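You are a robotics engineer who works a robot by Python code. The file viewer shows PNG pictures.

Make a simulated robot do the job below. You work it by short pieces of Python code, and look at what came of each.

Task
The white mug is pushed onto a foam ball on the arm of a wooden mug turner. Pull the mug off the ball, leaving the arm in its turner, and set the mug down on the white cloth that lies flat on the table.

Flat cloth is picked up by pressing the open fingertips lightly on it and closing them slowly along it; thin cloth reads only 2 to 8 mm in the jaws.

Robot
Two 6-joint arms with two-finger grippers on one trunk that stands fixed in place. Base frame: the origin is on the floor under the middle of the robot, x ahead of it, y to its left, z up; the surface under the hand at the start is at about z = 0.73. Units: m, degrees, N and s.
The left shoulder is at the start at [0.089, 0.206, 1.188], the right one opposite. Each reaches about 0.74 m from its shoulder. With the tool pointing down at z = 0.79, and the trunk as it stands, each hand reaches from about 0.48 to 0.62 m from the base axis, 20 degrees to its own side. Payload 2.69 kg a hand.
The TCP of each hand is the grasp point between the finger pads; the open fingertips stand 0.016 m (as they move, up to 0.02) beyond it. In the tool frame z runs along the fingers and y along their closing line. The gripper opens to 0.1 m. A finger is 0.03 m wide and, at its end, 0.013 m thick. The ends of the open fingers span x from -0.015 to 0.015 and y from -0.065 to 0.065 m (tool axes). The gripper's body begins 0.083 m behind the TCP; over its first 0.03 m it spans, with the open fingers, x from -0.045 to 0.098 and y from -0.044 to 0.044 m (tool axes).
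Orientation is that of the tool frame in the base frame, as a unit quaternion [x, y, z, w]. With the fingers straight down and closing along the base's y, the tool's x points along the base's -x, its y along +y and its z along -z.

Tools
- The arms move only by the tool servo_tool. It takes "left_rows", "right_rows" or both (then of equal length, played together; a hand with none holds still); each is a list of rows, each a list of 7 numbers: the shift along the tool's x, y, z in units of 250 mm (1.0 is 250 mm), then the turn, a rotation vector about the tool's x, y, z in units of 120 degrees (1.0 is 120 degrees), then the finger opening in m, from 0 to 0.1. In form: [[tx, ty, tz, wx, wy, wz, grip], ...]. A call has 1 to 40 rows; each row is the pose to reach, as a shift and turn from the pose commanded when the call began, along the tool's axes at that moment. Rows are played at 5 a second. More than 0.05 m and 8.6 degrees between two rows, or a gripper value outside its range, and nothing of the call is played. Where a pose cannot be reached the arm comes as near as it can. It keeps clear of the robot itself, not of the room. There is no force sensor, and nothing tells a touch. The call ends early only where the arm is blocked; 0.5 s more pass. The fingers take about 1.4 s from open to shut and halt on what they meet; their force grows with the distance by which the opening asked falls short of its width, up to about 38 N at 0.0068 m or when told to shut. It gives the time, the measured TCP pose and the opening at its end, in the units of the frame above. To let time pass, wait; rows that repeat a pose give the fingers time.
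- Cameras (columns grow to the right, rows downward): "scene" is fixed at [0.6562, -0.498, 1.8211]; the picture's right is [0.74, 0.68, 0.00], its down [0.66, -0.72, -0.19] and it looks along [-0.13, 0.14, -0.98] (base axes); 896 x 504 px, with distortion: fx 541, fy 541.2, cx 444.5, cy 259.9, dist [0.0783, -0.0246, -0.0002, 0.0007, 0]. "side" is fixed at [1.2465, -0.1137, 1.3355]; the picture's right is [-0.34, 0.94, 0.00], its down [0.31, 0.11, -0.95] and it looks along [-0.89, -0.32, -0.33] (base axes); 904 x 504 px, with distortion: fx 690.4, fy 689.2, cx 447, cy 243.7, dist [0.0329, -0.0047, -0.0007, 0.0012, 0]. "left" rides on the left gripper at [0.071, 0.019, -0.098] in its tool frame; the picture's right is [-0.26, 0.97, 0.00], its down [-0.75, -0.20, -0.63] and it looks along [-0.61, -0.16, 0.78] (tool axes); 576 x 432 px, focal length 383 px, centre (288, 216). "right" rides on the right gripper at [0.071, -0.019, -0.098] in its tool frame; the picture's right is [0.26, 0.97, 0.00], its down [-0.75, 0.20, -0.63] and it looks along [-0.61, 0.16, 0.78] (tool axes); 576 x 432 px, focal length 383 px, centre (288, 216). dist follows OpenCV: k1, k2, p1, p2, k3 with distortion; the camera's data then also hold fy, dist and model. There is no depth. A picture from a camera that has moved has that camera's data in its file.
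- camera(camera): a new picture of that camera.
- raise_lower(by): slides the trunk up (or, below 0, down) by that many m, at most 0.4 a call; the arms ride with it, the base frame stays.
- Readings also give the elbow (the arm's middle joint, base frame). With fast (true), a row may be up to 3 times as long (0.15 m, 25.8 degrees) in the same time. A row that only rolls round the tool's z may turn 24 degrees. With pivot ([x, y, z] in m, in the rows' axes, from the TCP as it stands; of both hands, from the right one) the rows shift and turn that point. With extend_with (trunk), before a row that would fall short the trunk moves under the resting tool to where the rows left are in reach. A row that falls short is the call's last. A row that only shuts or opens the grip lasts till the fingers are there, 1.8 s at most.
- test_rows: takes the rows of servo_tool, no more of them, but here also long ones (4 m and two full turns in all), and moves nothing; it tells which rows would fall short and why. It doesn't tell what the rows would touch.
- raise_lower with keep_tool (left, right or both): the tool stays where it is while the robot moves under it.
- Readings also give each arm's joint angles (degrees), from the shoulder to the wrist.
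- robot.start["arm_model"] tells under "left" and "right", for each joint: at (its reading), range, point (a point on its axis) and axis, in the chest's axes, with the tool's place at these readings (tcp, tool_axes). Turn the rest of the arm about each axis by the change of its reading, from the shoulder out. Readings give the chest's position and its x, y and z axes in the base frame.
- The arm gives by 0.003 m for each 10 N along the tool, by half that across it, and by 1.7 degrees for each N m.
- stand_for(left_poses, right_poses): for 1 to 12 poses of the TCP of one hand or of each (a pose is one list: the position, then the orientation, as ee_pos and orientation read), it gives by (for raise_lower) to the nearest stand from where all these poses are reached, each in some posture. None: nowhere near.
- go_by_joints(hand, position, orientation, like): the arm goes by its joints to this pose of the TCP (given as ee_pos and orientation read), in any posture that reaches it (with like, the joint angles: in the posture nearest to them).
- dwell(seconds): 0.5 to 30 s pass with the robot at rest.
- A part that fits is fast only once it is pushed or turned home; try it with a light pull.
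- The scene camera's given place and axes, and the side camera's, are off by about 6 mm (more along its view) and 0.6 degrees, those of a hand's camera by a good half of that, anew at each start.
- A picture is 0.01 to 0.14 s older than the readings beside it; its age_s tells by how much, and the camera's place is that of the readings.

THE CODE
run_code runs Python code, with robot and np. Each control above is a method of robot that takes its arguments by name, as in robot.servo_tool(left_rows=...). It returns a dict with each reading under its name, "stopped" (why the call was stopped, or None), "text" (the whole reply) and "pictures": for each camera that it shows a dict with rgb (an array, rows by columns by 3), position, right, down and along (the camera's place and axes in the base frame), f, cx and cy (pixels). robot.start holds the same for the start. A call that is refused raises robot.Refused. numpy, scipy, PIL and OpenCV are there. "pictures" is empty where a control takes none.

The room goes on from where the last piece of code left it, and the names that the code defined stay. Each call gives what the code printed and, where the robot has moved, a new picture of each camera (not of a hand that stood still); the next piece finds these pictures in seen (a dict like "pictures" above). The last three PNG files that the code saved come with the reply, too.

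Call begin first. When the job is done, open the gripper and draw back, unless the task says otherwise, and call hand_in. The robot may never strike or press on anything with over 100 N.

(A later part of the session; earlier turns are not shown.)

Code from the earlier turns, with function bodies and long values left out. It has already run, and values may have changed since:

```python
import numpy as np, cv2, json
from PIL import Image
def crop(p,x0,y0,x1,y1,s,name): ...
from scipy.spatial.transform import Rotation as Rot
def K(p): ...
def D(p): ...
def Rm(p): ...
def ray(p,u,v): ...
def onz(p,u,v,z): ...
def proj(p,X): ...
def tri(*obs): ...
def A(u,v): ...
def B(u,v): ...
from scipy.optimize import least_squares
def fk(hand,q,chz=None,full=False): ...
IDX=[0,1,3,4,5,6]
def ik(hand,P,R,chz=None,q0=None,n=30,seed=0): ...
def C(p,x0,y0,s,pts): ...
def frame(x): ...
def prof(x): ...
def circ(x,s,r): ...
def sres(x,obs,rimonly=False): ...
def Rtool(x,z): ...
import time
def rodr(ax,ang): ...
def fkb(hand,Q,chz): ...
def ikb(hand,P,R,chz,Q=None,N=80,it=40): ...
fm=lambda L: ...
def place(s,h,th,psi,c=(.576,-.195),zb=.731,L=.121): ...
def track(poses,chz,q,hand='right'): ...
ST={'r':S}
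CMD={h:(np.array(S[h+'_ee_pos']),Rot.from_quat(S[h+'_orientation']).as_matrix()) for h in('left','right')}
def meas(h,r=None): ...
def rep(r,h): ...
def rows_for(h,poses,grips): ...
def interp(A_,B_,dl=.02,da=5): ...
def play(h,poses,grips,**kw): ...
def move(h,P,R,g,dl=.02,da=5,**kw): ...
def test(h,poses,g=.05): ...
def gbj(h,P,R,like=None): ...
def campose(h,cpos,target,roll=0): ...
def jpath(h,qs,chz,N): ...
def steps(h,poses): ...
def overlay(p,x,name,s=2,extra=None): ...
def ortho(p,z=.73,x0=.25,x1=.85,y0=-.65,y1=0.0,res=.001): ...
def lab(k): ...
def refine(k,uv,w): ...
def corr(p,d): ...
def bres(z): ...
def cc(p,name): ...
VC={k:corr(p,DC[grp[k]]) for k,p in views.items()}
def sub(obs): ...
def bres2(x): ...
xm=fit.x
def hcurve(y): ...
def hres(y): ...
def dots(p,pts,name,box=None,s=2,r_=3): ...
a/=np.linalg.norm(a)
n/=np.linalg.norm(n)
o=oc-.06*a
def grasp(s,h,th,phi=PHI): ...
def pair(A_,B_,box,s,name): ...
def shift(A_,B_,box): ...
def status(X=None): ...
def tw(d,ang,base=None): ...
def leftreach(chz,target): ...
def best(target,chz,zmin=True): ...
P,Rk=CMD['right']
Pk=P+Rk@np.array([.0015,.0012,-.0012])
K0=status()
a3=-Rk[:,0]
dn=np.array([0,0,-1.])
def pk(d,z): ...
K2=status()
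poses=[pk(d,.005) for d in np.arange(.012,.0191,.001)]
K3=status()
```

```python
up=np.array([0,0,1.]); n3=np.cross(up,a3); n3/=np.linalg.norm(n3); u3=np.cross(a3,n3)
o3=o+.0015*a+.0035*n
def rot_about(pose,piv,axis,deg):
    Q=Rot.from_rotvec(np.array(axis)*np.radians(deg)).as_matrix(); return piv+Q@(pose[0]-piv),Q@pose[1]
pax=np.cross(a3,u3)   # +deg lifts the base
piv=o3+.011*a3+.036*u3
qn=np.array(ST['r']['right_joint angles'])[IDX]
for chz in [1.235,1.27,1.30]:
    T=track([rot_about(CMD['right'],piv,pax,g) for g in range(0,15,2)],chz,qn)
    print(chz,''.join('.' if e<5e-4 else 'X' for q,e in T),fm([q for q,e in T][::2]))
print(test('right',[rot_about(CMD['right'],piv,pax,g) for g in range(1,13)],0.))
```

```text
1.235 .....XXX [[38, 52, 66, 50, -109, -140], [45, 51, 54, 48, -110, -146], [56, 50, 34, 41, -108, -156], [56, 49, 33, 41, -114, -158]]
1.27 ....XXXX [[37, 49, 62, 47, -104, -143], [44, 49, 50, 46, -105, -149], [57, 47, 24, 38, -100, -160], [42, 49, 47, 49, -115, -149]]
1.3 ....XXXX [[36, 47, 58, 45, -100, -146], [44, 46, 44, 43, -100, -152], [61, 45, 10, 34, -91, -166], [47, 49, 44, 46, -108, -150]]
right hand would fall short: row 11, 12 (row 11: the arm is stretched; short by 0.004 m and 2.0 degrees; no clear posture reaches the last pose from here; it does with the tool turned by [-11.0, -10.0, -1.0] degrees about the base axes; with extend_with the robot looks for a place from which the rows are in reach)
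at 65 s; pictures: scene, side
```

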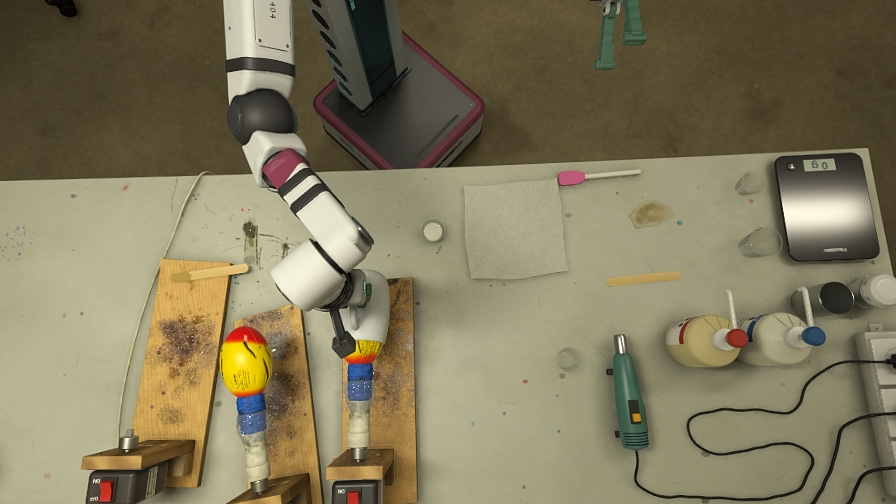

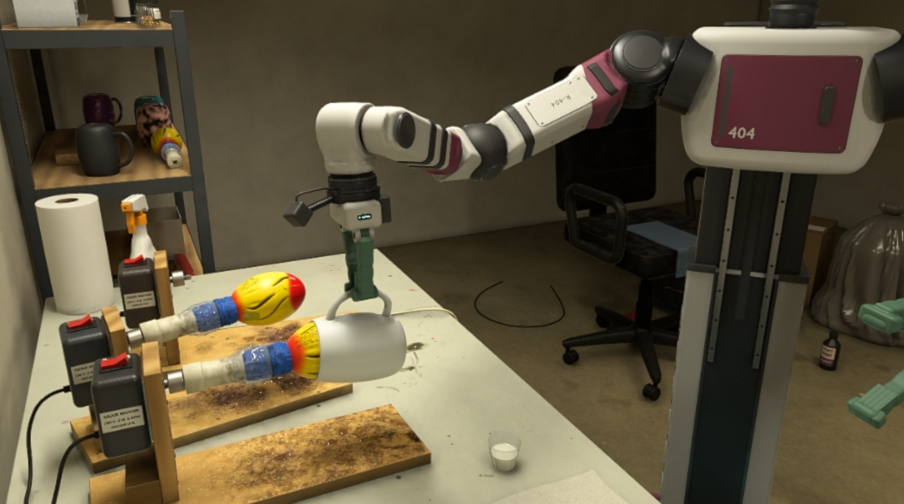

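```python
B0=CMD['right']; poses=[]
for k in range(1,11):
    P,R=rot_about(B0,piv,pax,.7*k); poses.append((P+.002*dn*min(1,k/3),R))
r=play('right',poses+poses[-1:]*2,0.0)
K4=status()
pair(K3['side'],K4['side'],(270,270,420,400),4.5,'b.png')
pair(K3['right'],K4['right'],(200,0,400,280),3,'c.png')
```

```text
right t 67.5 stopped None P [ 0.4775 -0.519   0.9887] dP(tool) [0.6915 0.7546 2.4992] dR [ 0.07 -0.04 -0.01] w 0.0098 q [50.9, 50.2, 0.0, 43.1, 44.5, -109.7, -151.4] chz [0.0024, -0.0034, 1.2346]
scene {'board_tip': ([-0.68, -2.72], 0.86), 'upright': ([-0.14, -3.9], 0.99), 'arm': ([-0.42, -3.52], 0.96)}
side {'board': ([3.85, -1.5], 0.98), 'motor': ([5.51, -1.28], 0.98), 'coupling': ([5.09, -1.19], 0.99), 'arm': ([4.71, -1.19], 0.98), 'ballneck': ([4.59, -1.18], 0.94), 'base': ([5.02, -0.22], 0.91)}
right {'h_rim': ([5.56, -17.19], 0.92), 'h_base': ([5.35, -25.06], 0.67)}
at 68 s; pictures: scene, right, side, b.png, c.png
```

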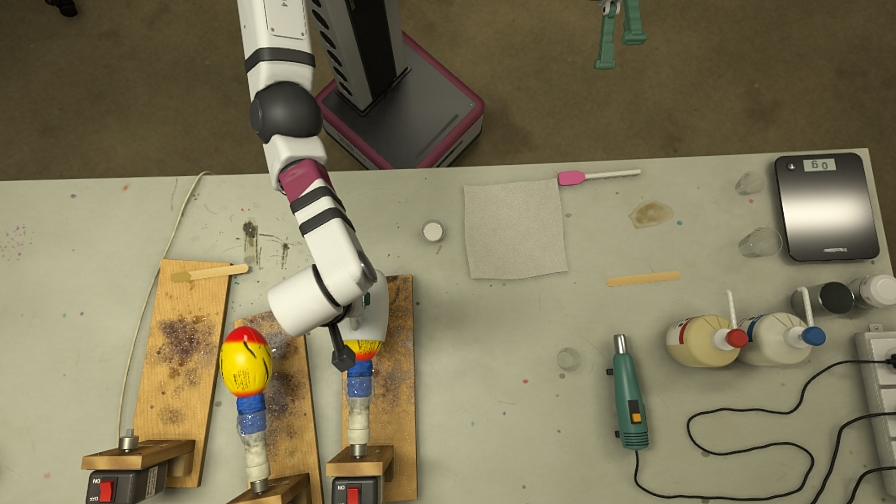

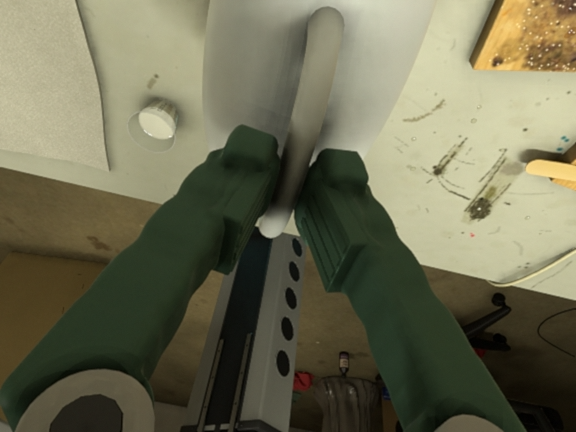

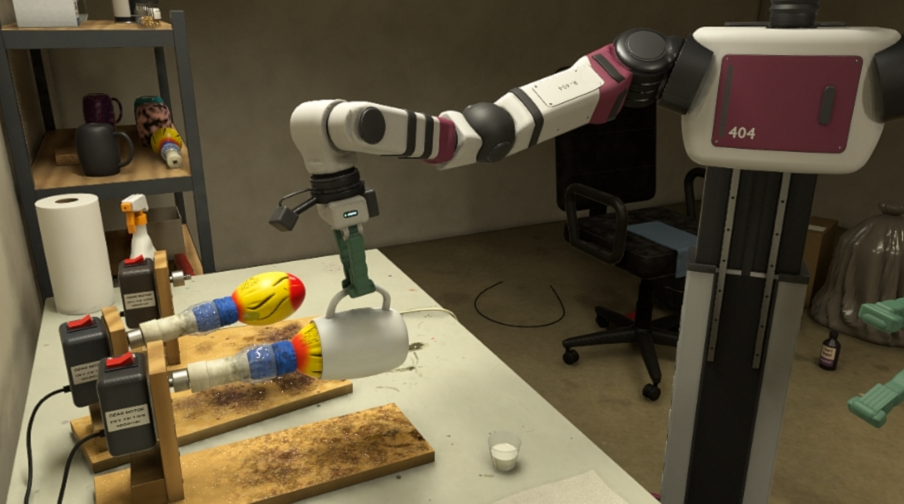

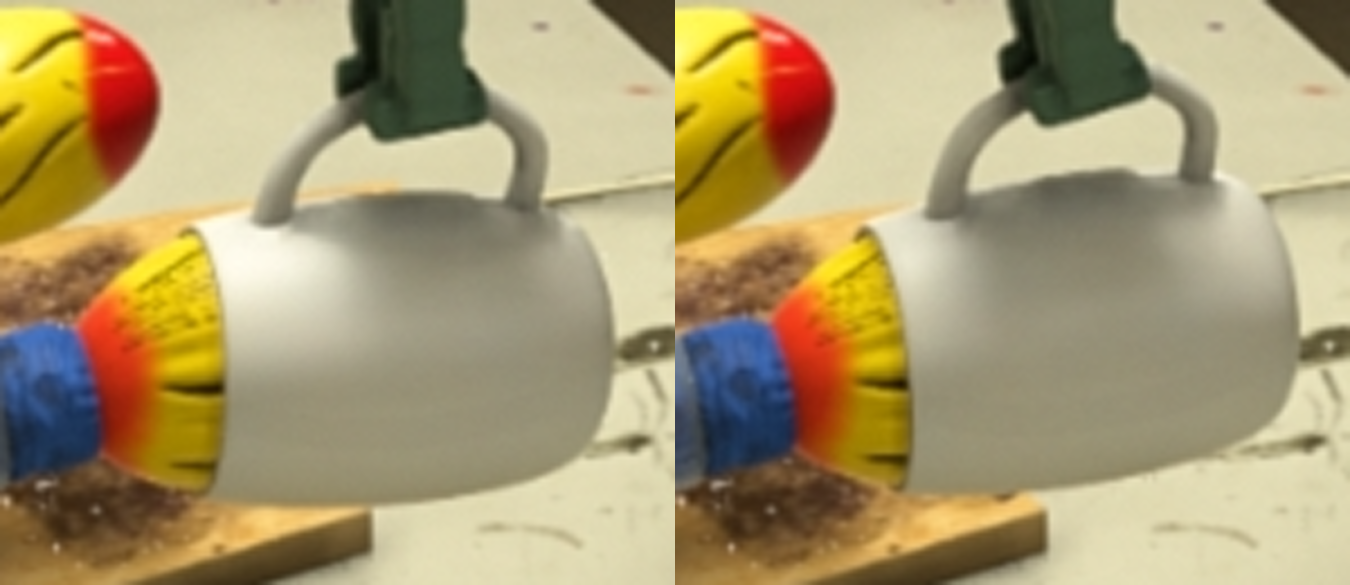

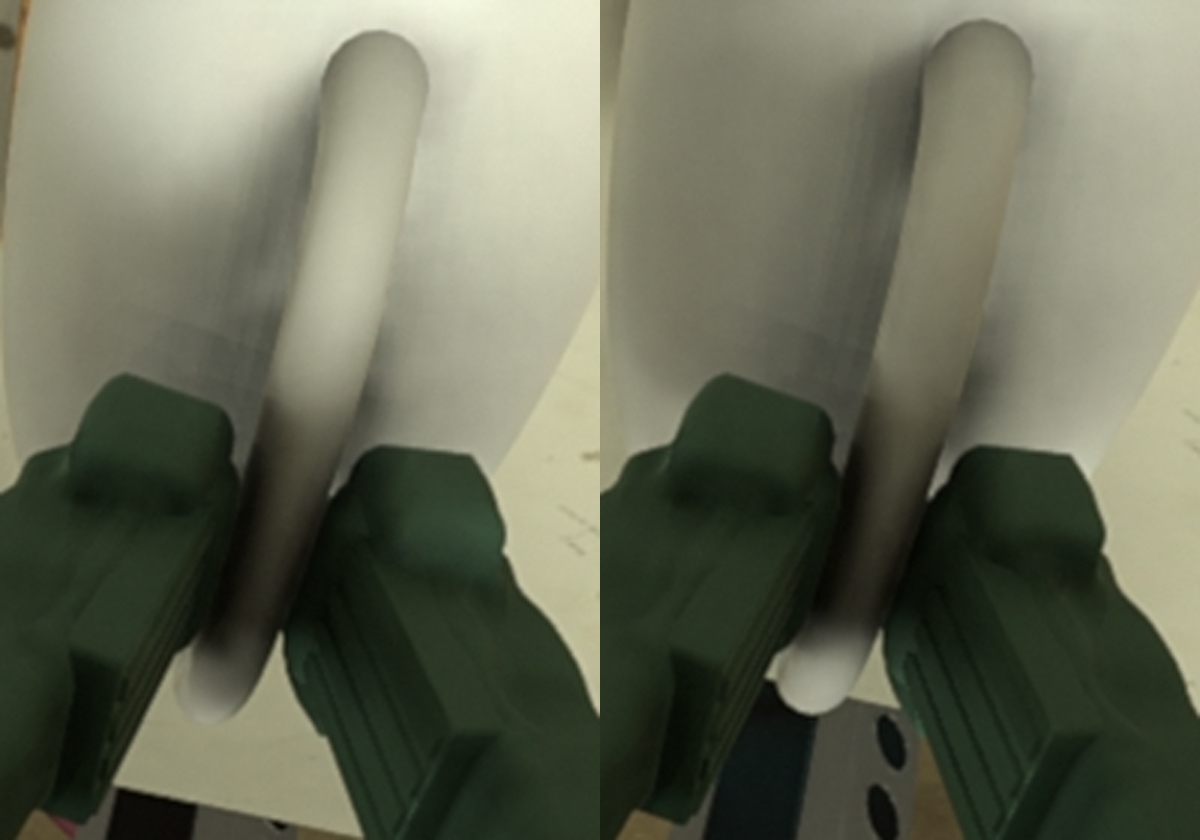

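```python
crop(K4['side'],280,275,420,395,8,'a.png')
pair(K0['scene'],K4['scene'],(325,262,405,385),8,'b.png')
crop(K4['left'],290,180,400,300,8,'c.png')
```

```text
at 68 s; pictures: a.png, b.png, c.png
```

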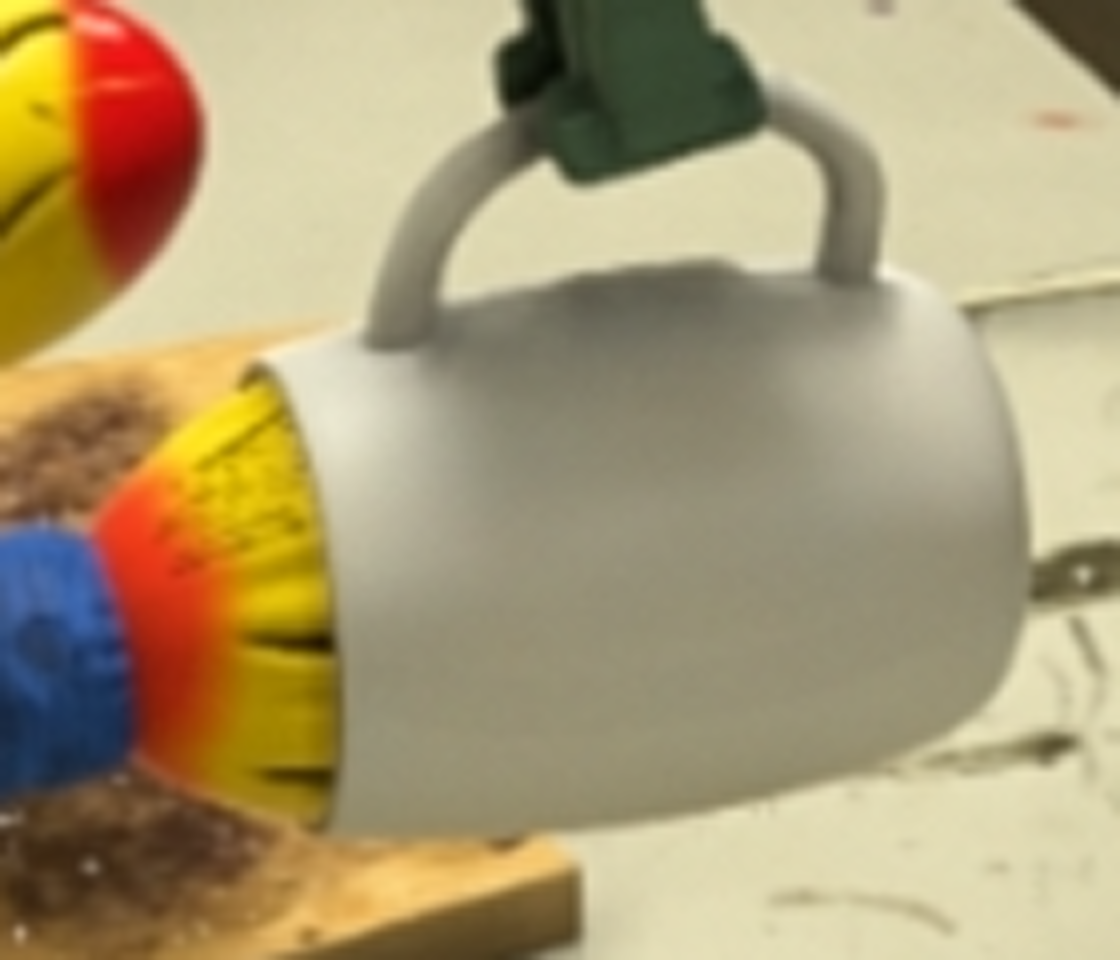

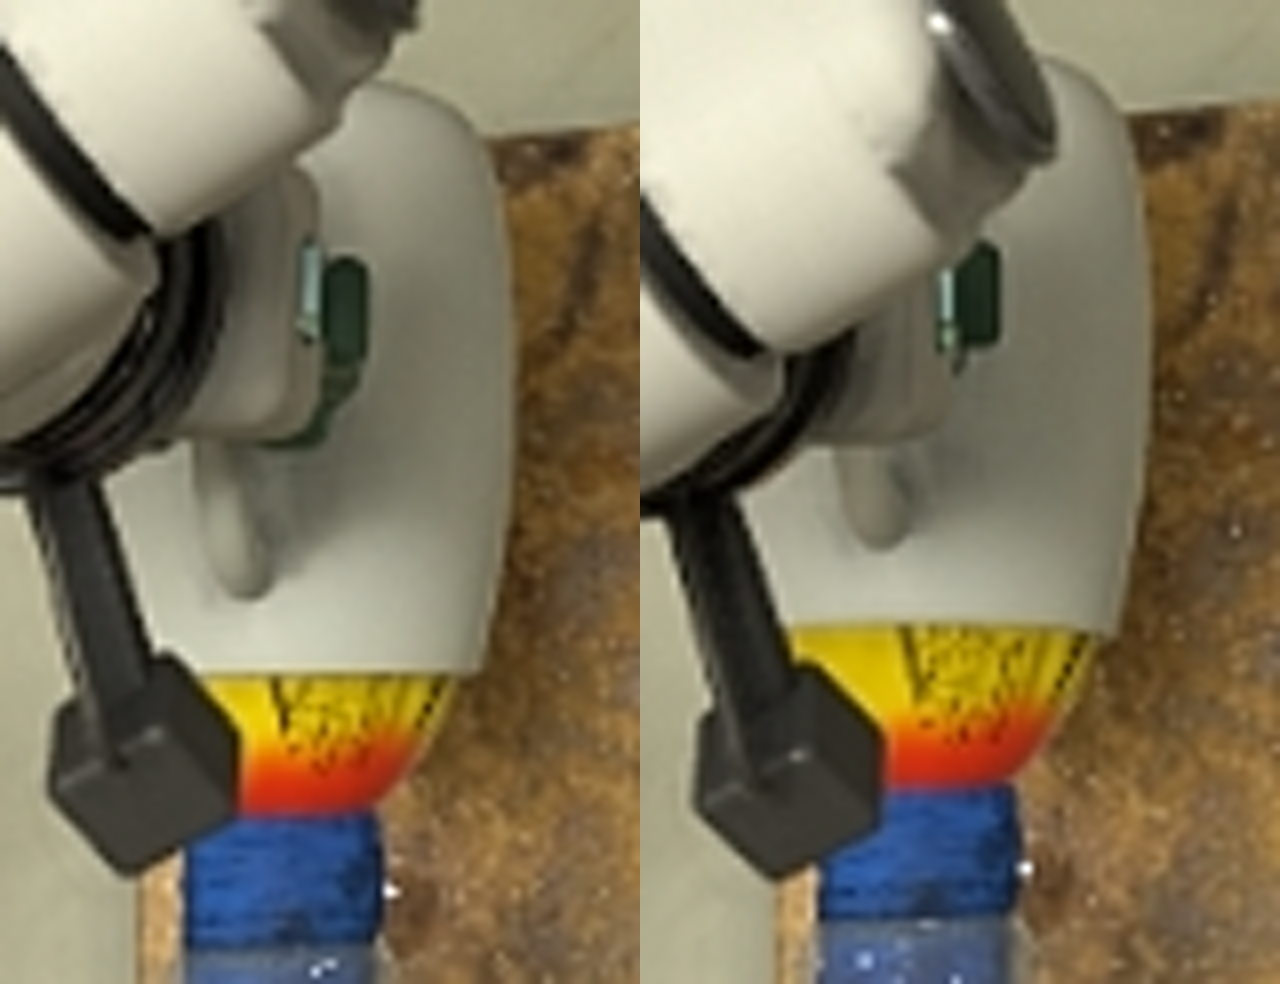

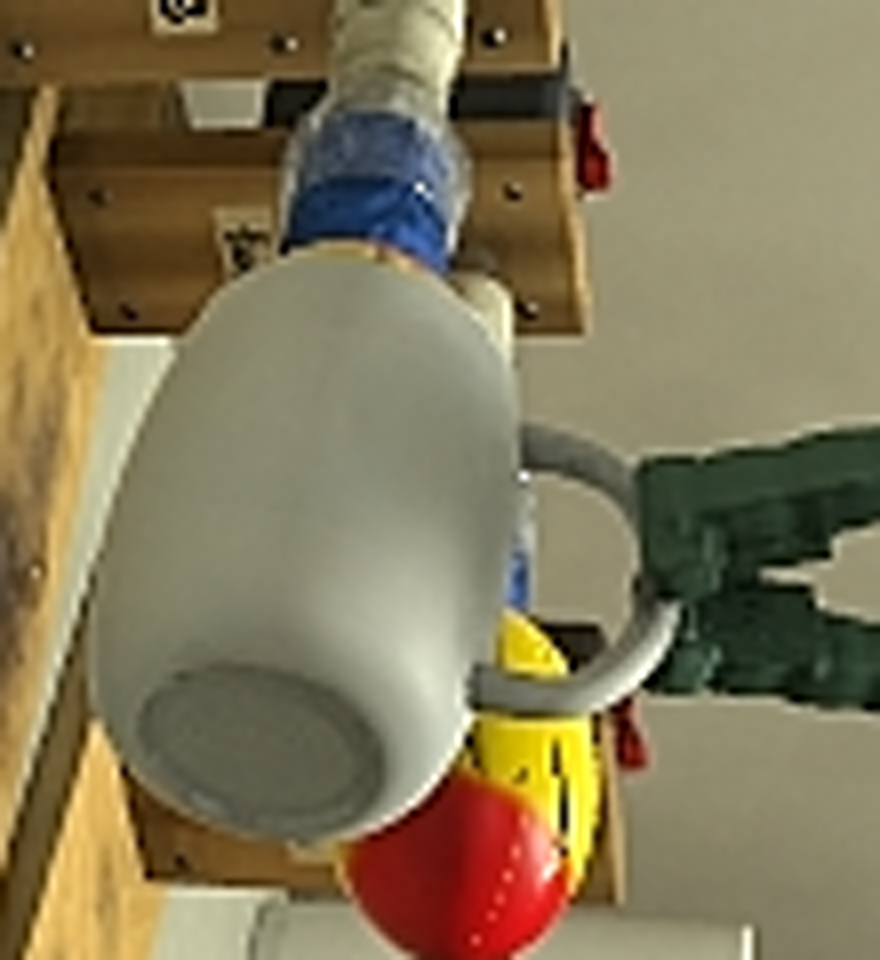

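```python
from scipy.interpolate import PchipInterpolator
from scipy.ndimage import map_coordinates, gaussian_filter
SK=np.array([0,.015,.035,.06,.08,.097,.108,.115,.119,.121])
RK=np.array([.0408,.0435,.0462,.0478,.0475,.0455,.043,.0395,.034,.029])
def outline(p,x,RK_=None,L=.121):
    o_,a_,n_,u_=frame(x); f=PchipInterpolator(SK,RK if RK_ is None else RK_)
    s=np.r_[np.linspace(.003,.105,18),.108,.111,.114,.116,.118,.1195]; r=f(s); g=f(s,1)
    c=np.array(p['position'])-o_; cs=c@a_; cn,cu=c@n_,c@u_; cr=np.hypot(cn,cu); t0=np.arctan2(cu,cn)
    cosv=(r+g*(cs-s))/cr; ok=np.abs(cosv)<.98; pts=[];nr=[]
    for sg in(1,-1):
        t=t0+sg*np.arccos(np.clip(cosv,-1,1)); e=np.outer(np.cos(t),n_)+np.outer(np.sin(t),u_)
        pts.append(o_+np.outer(s,a_)+r[:,None]*e); nr.append((e-np.outer(g,a_))/np.sqrt(1+g**2)[:,None])
    oks=[ok,ok]
    t=t0+np.linspace(-1.25,1.25,15); e=np.outer(np.cos(t),n_)+np.outer(np.sin(t),u_)
    pts.append(o_+r[0]*e*.99); nr.append(np.tile(-a_,(15,1))); oks.append(np.ones(15,bool))
    if cs>.3 and cs/np.linalg.norm(c)>.6:
        t=np.linspace(0,2*np.pi,17)[:-1]; e=np.outer(np.cos(t),n_)+np.outer(np.sin(t),u_)
        pts.append(o_+L*a_+.0285*e); nr.append(e); oks.append(np.ones(16,bool))
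    return np.vstack(pts),np.vstack(nr),np.concatenate(oks)
def edges(p,x,w=3,RK_=None):
    X,Nn,ok=outline(p,x,RK_); uv=proj(p,X); nn=proj(p,X+.001*Nn)-uv; nn/=np.linalg.norm(nn,axis=1)[:,None]+1e-9
    im=cv2.cvtColor(np.asarray(p['rgb']),cv2.COLOR_RGB2LAB).astype(float)*[1,2,2]; H,W=im.shape[:2]
    t=np.arange(-w-1,w+1.01,.25); pp=uv[:,None]+t[None,:,None]*nn[:,None]
    pr=np.stack([map_coordinates(im[...,k],[pp[...,1],pp[...,0]],order=1,mode='nearest') for k in range(3)],-1)
    g=np.linalg.norm(pr[:,8:]-pr[:,:-8],axis=2); tt=t[4:-4]; k=(g*np.exp(-.3*(tt/w)**2)).argmax(1)
    inside=pr[np.arange(len(k)),np.clip(k-2,0,None)]
    good=ok&(g.max(1)>10)&(k>0)&(k<len(tt)-1)&(uv[:,0]>3)&(uv[:,0]<W-4)&(uv[:,1]>3)&(uv[:,1]<H-4)&(inside[:,0]>75)&(np.abs(inside[:,1]/2-128)<8)
    return uv+tt[k][:,None]*nn,nn,good
def fitmug(ps,x,ws=(5,3,2),shape=False):
    global RK
    x=np.array(x[:5],float)
    for w in ws:
        E=[edges(p,x,w*(2 if p['f']<400 and np.linalg.norm(p['position']-x[:3])<.3 else 1)) for p in ps]
        def f(z):
            rk=z[5:] if shape else None; out=[]
            for p,(e,nn,g) in zip(ps,E):
                X=outline(p,z[:5],rk)[0]
                if len(X)!=len(e): out.append(np.zeros(g.sum())); continue
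                out.append((((proj(p,X)-e)*nn).sum(1)*np.linalg.norm(p['position']-x[:3])/p['f']*1000)[g])
            if shape: out.append((rk-RK)*300)
            return np.concatenate(out)
        s=least_squares(f,np.r_[x,RK] if shape else x,loss='cauchy',f_scale=.6,x_scale=.01,diff_step=1e-5)
        x=s.x[:5]
        if shape: RK=s.x[5:]
    return x,float(np.median(np.abs(s.fun))),len(s.fun)
def showfit(ps,x,name,s=5,pad=12):
    ims=[]
    for p in ps:
        X,_,ok=outline(p,x); uv=proj(p,X[ok]); H,W=p['rgb'].shape[:2]
        x0,y0=np.clip(uv.min(0)-pad,0,None).astype(int); x1,y1=np.minimum(uv.max(0)+pad,[W,H]).astype(int)
        k=min(560/(y1-y0),600/(x1-x0)); im=cv2.resize(np.asarray(p['rgb'])[y0:y1,x0:x1].copy(),None,fx=k,fy=k,interpolation=cv2.INTER_CUBIC)
        for q in uv: cv2.circle(im,tuple(int(v) for v in (q-[x0,y0]+.5)*k),2,(255,0,0),-1)
        ims.append(np.pad(im,((0,562-im.shape[0]),(0,4),(0,0))))
    Image.fromarray(np.hstack(ims)).save(name)
t0=time.time()
xi,e,N_=fitmug([VC['scene'],VC['side'],VC['L1'],VC['V0'],VC['V2']],xm,shape=True); print(xi,e,N_,RK)
def trio(X): return [X['side'],X['left'],X['scene']]
x0_,e,N_=fitmug(trio(K0),xi+[-.003,-.001,0,0,0]); print('K0',x0_[:3],np.degrees(x0_[3:]),e,N_)
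def guess(x,d,pitch):
    y=x.copy(); y[:3]+=d*a3; y[4]+=np.radians(pitch); return y
x3_,e,N_=fitmug(trio(K3),guess(x0_,.006,-8)); print('K3',x3_[:3],np.degrees(x3_[3:]),e,N_)
x4_,e,N_=fitmug(trio(K4),guess(x0_,.009,-3.5)); print('K4',x4_[:3],np.degrees(x4_[3:]),e,N_)
x2_,e,N_=fitmug(trio(K2),guess(x0_,.004,-5)); print('K2',x2_[:3],np.degrees(x2_[3:]),e,N_)
F0=np.array(frame(x0_)[1:])
for nm,x in(('K2',x2_),('K3',x3_),('K4',x4_)): print(nm,'rim ctr (a,n,u) mm',F0@(x[:3]-x0_[:3])*1000,np.degrees(x[3:]-x0_[3:]))
showfit(trio(K4),x4_,'a.png'); print(time.time()-t0)
```

```text
[ 0.5354 -0.5655  0.8991  2.3247  0.0266] 0.36617196282063796 298 [0.041  0.0437 0.0466 0.048  0.0472 0.0449 0.0426 0.0399 0.0366 0.0317]
K0 [ 0.5309 -0.5679  0.8993] [133.392    1.9178] 0.566382699718806 161
K3 [ 0.5276 -0.5653  0.9007] [133.2218  -7.2187] 0.6545542364294442 172
K4 [ 0.5254 -0.563   0.9014] [133.8398  -2.0326] 0.7171477172584194 167
K2 [ 0.5292 -0.567   0.901 ] [133.6289  -4.8115] 0.6067557838672598 175
K2 rim ctr (a,n,u) mm [1.9625 0.5788 1.6123] [ 0.2369 -6.7293]
K3 rim ctr (a,n,u) mm [4.2137 0.5509 1.2434] [-0.1702 -9.1365]
K4 rim ctr (a,n,u) mm [7.4205 0.6204 1.9089] [ 0.4478 -3.9503]
91.61703681945801
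at 68 s; pictures: a.png
```

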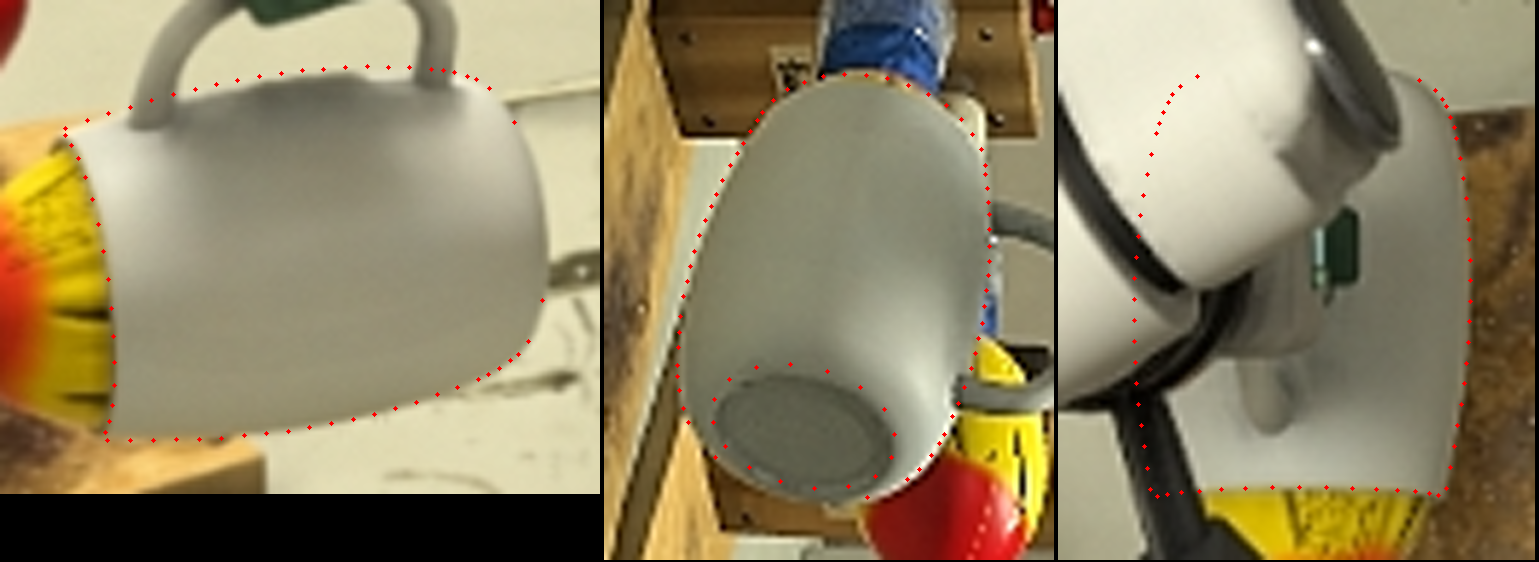

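```python
import datetime; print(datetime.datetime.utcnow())
cv2.setNumThreads(1)
def proj(p,X):
    c=(np.atleast_2d(X)-p['position'])@Rm(p).T; x=c[:,0]/c[:,2]; y=c[:,1]/c[:,2]
    if 'dist' in p:
        k1,k2,p1,p2,k3=p['dist']; r2=x*x+y*y; f=1+k1*r2+k2*r2*r2+k3*r2**3
        x,y=x*f+2*p1*x*y+p2*(r2+2*x*x),y*f+p1*(r2+2*y*y)+2*p2*x*y
    return np.c_[p['f']*x+p['cx'],p.get('fy',p['f'])*y+p['cy']]
P,R=CMD['right']
r=move('right',P+.0028*dn+.0005*R[:,0],R,0.0,dl=.001)
K5=status()
r=play('right',[CMD['right']],.018)
r=play('right',[CMD['right']]*3,.018)
K6=status()
pair(K5['side'],K6['side'],(270,270,420,400),4.5,'b.png')
pair(K5['right'],K6['right'],(200,0,400,280),3,'c.png')
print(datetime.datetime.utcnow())
```

```text
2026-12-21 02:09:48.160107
right t 68.6 stopped None P [ 0.4776 -0.5187  0.9888] dP(tool) [-0.3525  0.2566 -0.3232] dR [ 0.11  0.06 -0.01] w 0.0098 q [51.6, 49.9, 0.0, 41.5, 43.8, -109.0, -152.3] chz [0.0009, -0.0017, 1.2338]
scene {'board_tip': ([-0.65, -3.33], 0.88), 'upright': ([-0.15, -4.61], 0.98), 'arm': ([-0.45, -4.27], 0.96)}
side {'board': ([4.36, -1.61], 0.98), 'motor': ([6.2, -1.43], 0.98), 'coupling': ([5.71, -1.28], 0.98), 'arm': ([5.33, -1.25], 0.98), 'ballneck': ([5.21, -1.28], 0.94), 'base': ([5.56, -0.44], 0.9)}
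right {'h_rim': ([5.4, -16.29], 0.9), 'h_base': ([5.27, -24.56], 0.67)}
right t 70.4 stopped None P [ 0.4782 -0.5193  0.9896] dP(tool) [ 0.3782  0.1661 -1.2276] dR [ 0.11  0.06 -0.01] w 0.0182 q [52.3, 49.9, 0.0, 40.0, 43.2, -108.6, -153.0] chz [0.0007, -0.0005, 1.2337]
right t 71.1 stopped None P [ 0.4781 -0.5193  0.9893] dP(tool) [ 0.351   0.2619 -0.9274] dR [ 0.11  0.06 -0.01] w 0.0182 q [52.3, 49.9, 0.0, 40.0, 43.3, -108.6, -153.0] chz [0.0007, -0.0005, 1.2337]
scene {'board_tip': ([-0.69, -3.31], 0.84), 'upright': ([-0.14, -4.58], 0.98), 'arm': ([-0.46, -4.3], 0.96)}
side {'board': ([4.33, -1.62], 0.98), 'motor': ([6.21, -1.46], 0.98), 'coupling': ([5.69, -1.3], 0.98), 'arm': ([5.35, -1.21], 0.98), 'ballneck': ([5.2, -1.25], 0.94), 'base': ([1.61, 2.54], 0.74)}
right {'h_rim': ([-1.78, -8.84], 0.86), 'h_base': ([-11.62, -2.71], 0)}
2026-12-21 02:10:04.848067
at 71 s; pictures: scene, right, side, b.png, c.png
```

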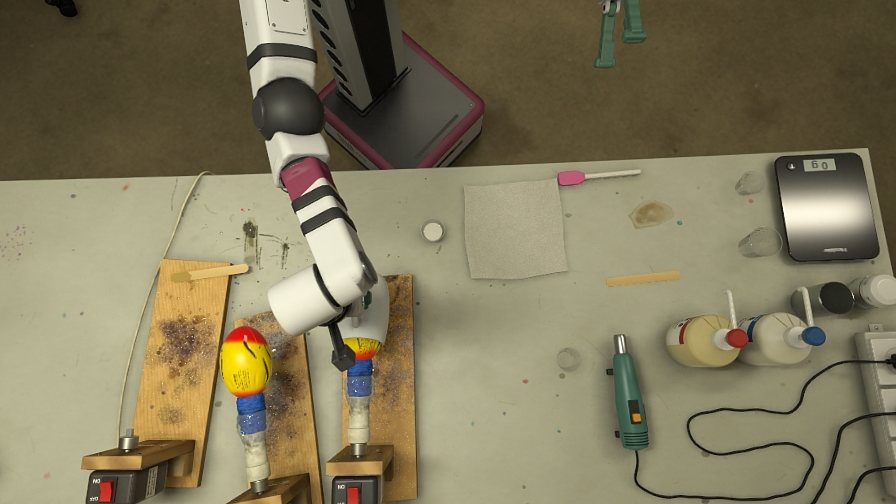

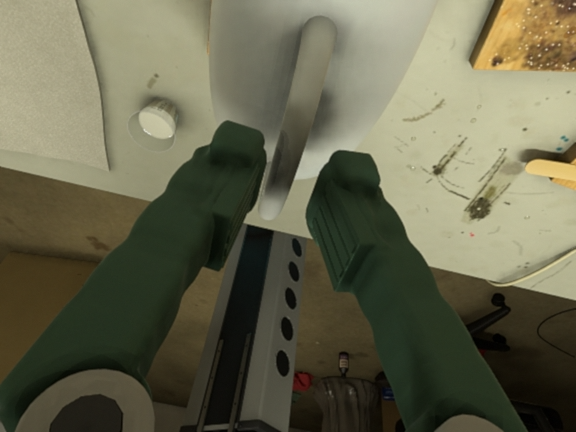

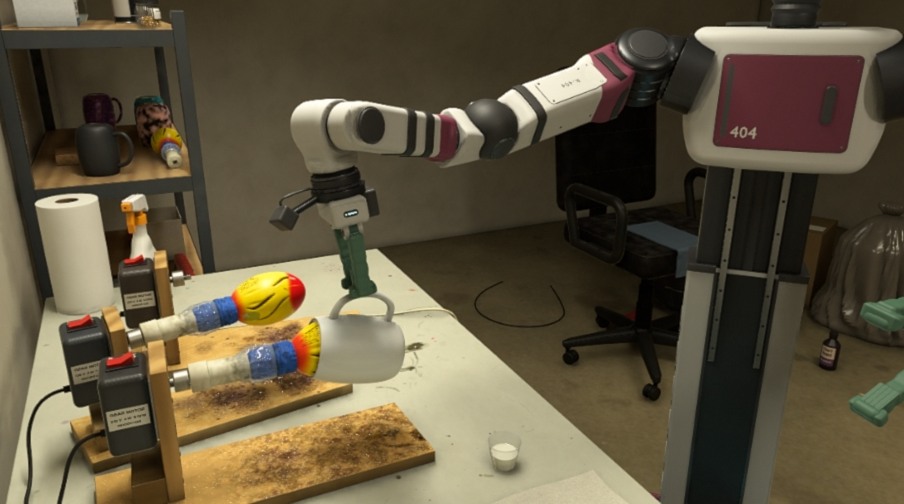

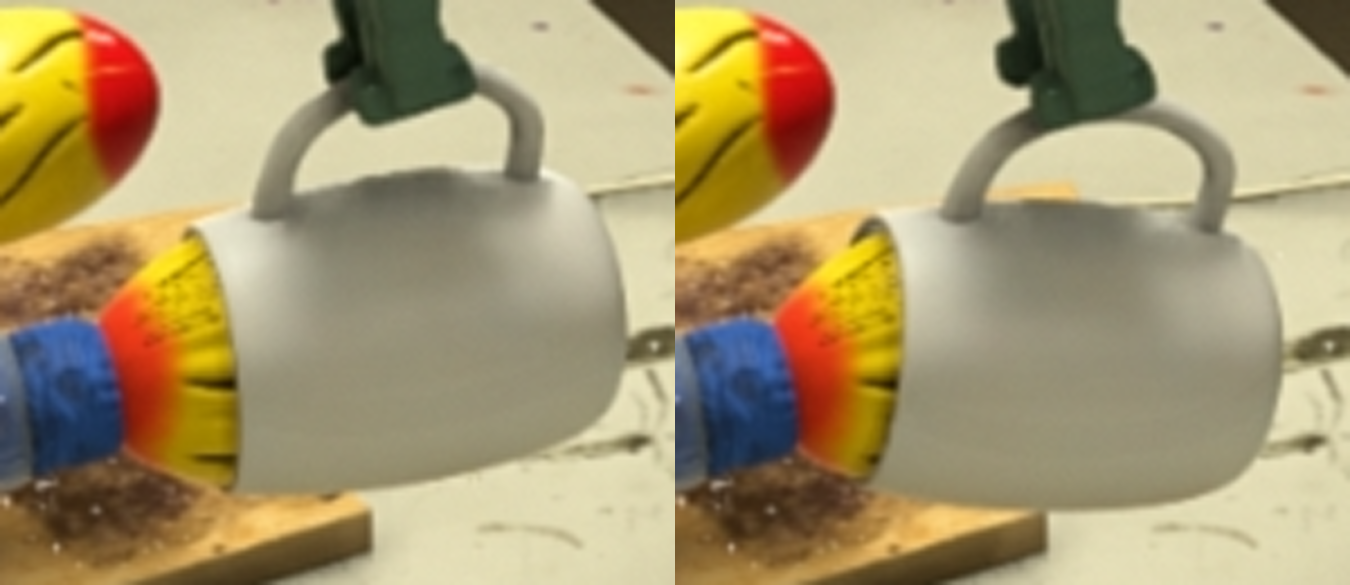

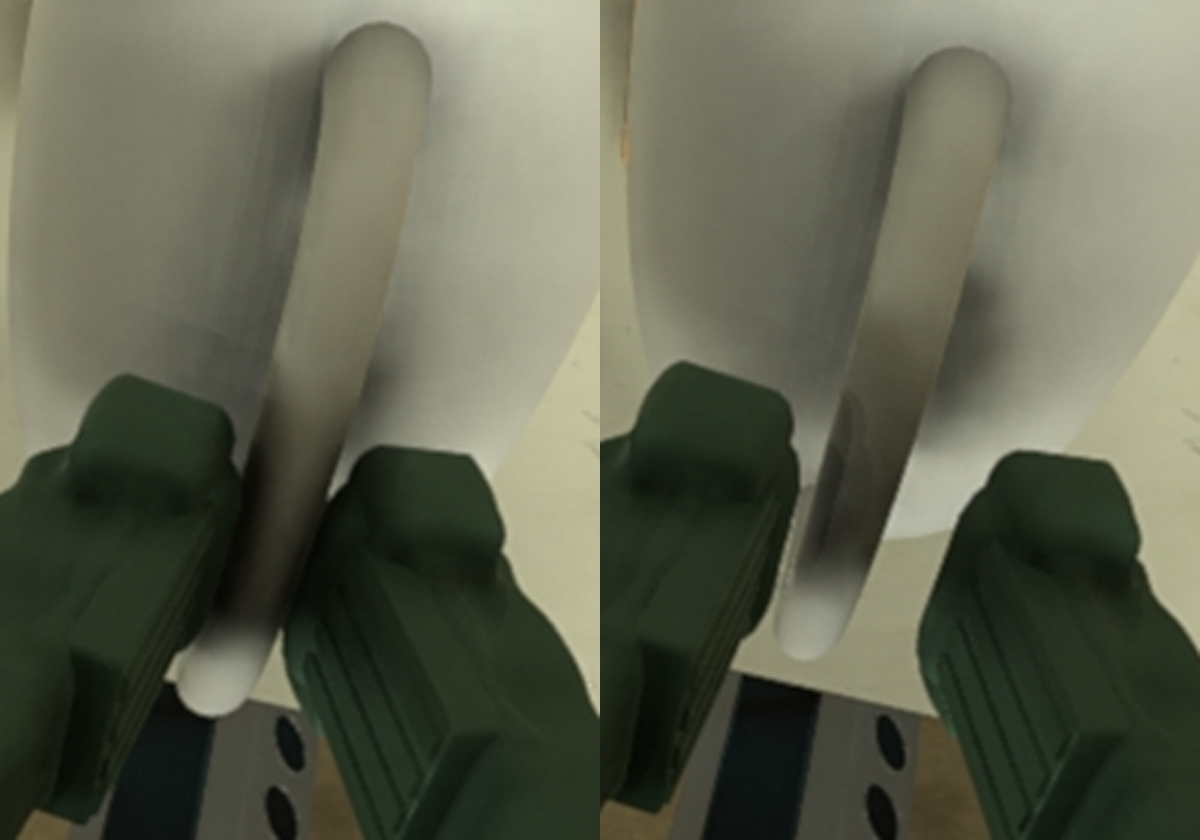

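```python
t0=time.time()
y=guess(x4_,-.004,-9); y[2]+=.003
x6_,e,N_=fitmug(trio(K6),y); print('K6',x6_[:3],np.degrees(x6_[3:]),e,N_)
print('rim ctr (a,n,u) mm',F0@(x6_[:3]-x0_[:3])*1000,np.degrees(x6_[3:]-x0_[3:]),time.time()-t0)
showfit(trio(K6),x6_,'a.png')
# ball outlines in the scene picture (first frame)
def widths(p,rows,c0,c1,z):
    hsv=cv2.cvtColor(cv2.resize(np.asarray(p['rgb']),None,fx=4,fy=4,interpolation=cv2.INTER_CUBIC),cv2.COLOR_RGB2HSV); out=[]
    for v in rows:
        m=(hsv[int(v*4+2),c0*4:c1*4,1]>205)&(hsv[int(v*4+2),c0*4:c1*4,2]>90); i=np.where(m)[0]
        if len(i)<3: continue
        uL,uR=c0+(i[0])/4-.5,c0+(i[-1]+1)/4-.5; d1,d2=ray(p,uL,v)[1],ray(p,uR,v)[1]; c=onz(p,(uL+uR)/2,v,z)
        out.append((v,round(float(np.linalg.norm(c-p['position'])*np.sin(np.arccos(d1@d2)/2))*1000,1)))
    return out
print(widths(VC['scene'],range(328,398,4),215,277,.905))
print(widths(VC['scene'],range(348,365,2),338,388,.899))
crop(K6['side'],280,300,350,390,12,'b.png')
```

```text
K6 [ 0.5268 -0.5665  0.9029] [132.9076 -12.2872] 0.5601995631178106 168
rim ctr (a,n,u) mm [4.0104 2.0203 3.4916] [ -0.4844 -14.205 ] 0.7554066181182861
[(328, 11.4), (332, 20.0), (336, 25.0), (340, 29.8), (344, 34.7), (348, 37.0), (352, 38.8), (356, 39.6), (360, 39.5), (364, 39.7), (368, 37.7), (372, 36.0), (376, 35.2), (380, 32.5), (384, 30.3), (388, 26.9), (392, 20.4)]
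[(348, 31.9), (350, 32.3), (352, 31.0), (354, 31.0), (356, 27.3), (358, 25.4), (360, 23.1), (362, 19.6)]
at 71 s; pictures: a.png, b.png
```

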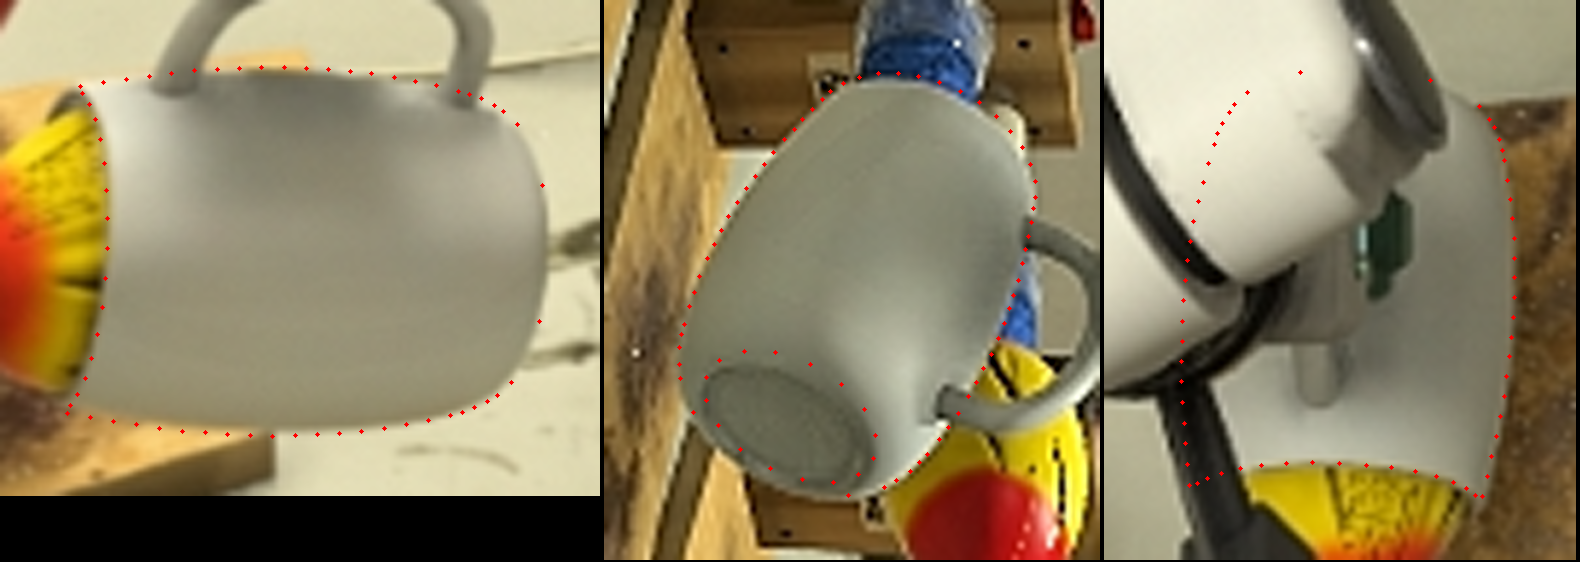

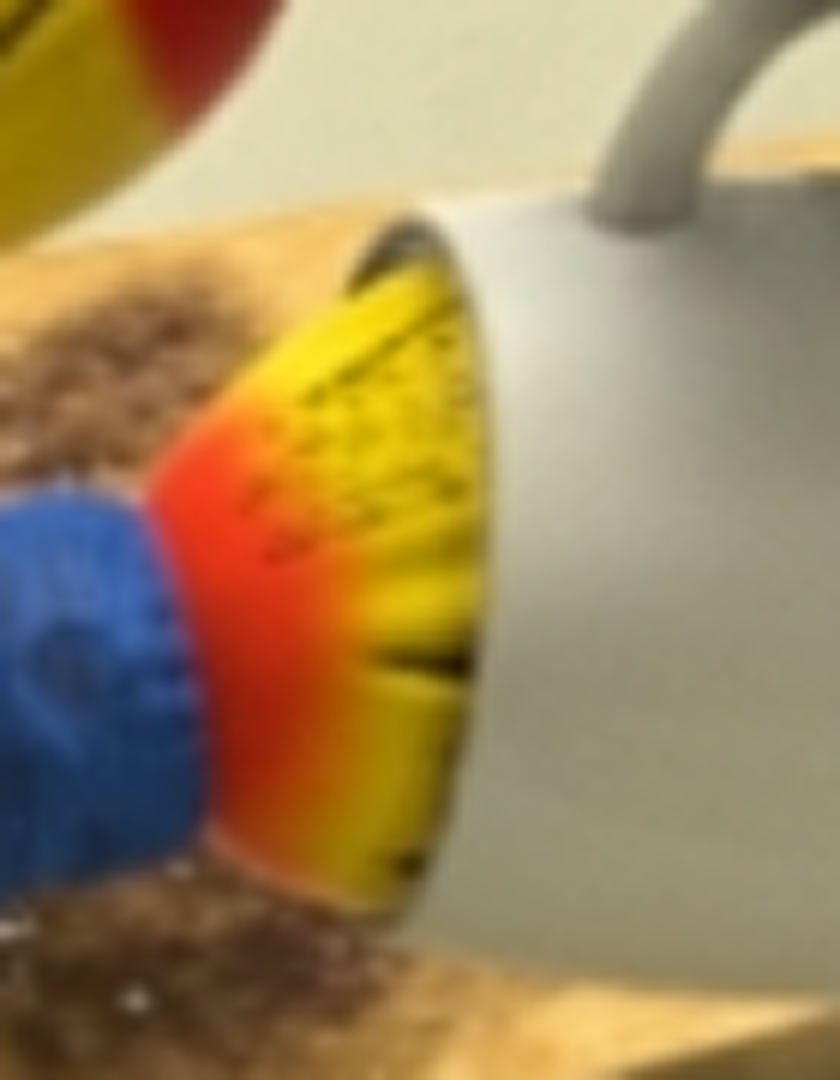

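```python
# mug-to-hand relation of the good fingertip grip (K0)
def Tmug(x,roll):
    o_,a_,n_,u_=frame(x); h=np.cos(np.radians(roll))*u_+np.sin(np.radians(roll))*n_; return o_,np.c_[a_,np.cross(h,a_),h]
o0,M0=Tmug(x0_,4.4); o6,M6=Tmug(x6_,2.5)
Pk_rel=M0.T@(Pk-o0); Rk_rel=M0.T@Rk
print(Pk_rel,Rk_rel)
Pn=o6+M6@Pk_rel; Rn=M6@Rk_rel
Pn,Rn=rot_about((Pn,Rn),Pn+.007*Rn[:,2],pax,2.0)
print(Pn,Rn,CMD['right'])
r=play('right',[CMD['right']],.030)
poses=interp(CMD['right'],(Pn-.004*Rn[:,2],Rn),.003,2)
t=test('right',poses,.03); print(t)
r=play('right',poses+poses[-1:]*2,.030)
K7=status()
pair(K0['right'],K7['right'],(200,0,400,280),3,'c.png')
crop(K7['side'],290,260,420,395,6,'b.png')
```

```text
[ 0.0631 -0.0022  0.0888] [[-0.9998 -0.005  -0.0179]
 [-0.005   1.     -0.0002]
 [ 0.0179 -0.0001 -0.9998]]
[ 0.4709 -0.5088  0.9763] [[ 0.6707 -0.7231  0.1652]
 [-0.7152 -0.6895 -0.114 ]
 [ 0.1964 -0.0417 -0.9796]] (array([ 0.478 , -0.5187,  0.9885]), array([[ 0.6831, -0.7293, -0.0384],
       [-0.7173, -0.68  ,  0.152 ],
       [-0.137 , -0.0762, -0.9876]]))
right t 71.9 stopped None P [ 0.4783 -0.5194  0.9891] dP(tool) [ 0.5867  0.1992 -0.7528] dR [ 0.11  0.06 -0.01] w 0.03 q [52.5, 49.8, 0.0, 39.7, 43.1, -108.4, -153.2] chz [0.0007, -0.0005, 1.2337]
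every row is in reach
right t 74.4 stopped None P [ 0.4713 -0.5087  0.9806] dP(tool) [ 1.0736 -0.5407 -0.1719] dR [ 0.21 -0.07 -0.15] w 0.03 q [27.2, 52.1, 0.0, 86.0, 45.2, -104.2, -130.9] chz [0.0008, -0.0005, 1.2337]
scene {'board_tip': ([-0.78, -3.22], 0.84), 'upright': ([-0.16, -4.57], 0.98), 'arm': ([-0.48, -4.31], 0.96)}
side {'board': ([4.32, -1.74], 0.97), 'motor': ([6.21, -1.46], 0.98), 'coupling': ([5.7, -1.28], 0.98), 'arm': ([5.33, -1.2], 0.98), 'ballneck': ([5.45, -1.09], 0.94), 'base': ([1.71, 0.48], 0.77)}
right {'h_rim': ([-0.87, -3.29], 0.96), 'h_base': ([-4.24, 2.39], 0.87)}
at 74 s; pictures: scene, right, side, c.png, b.png
```

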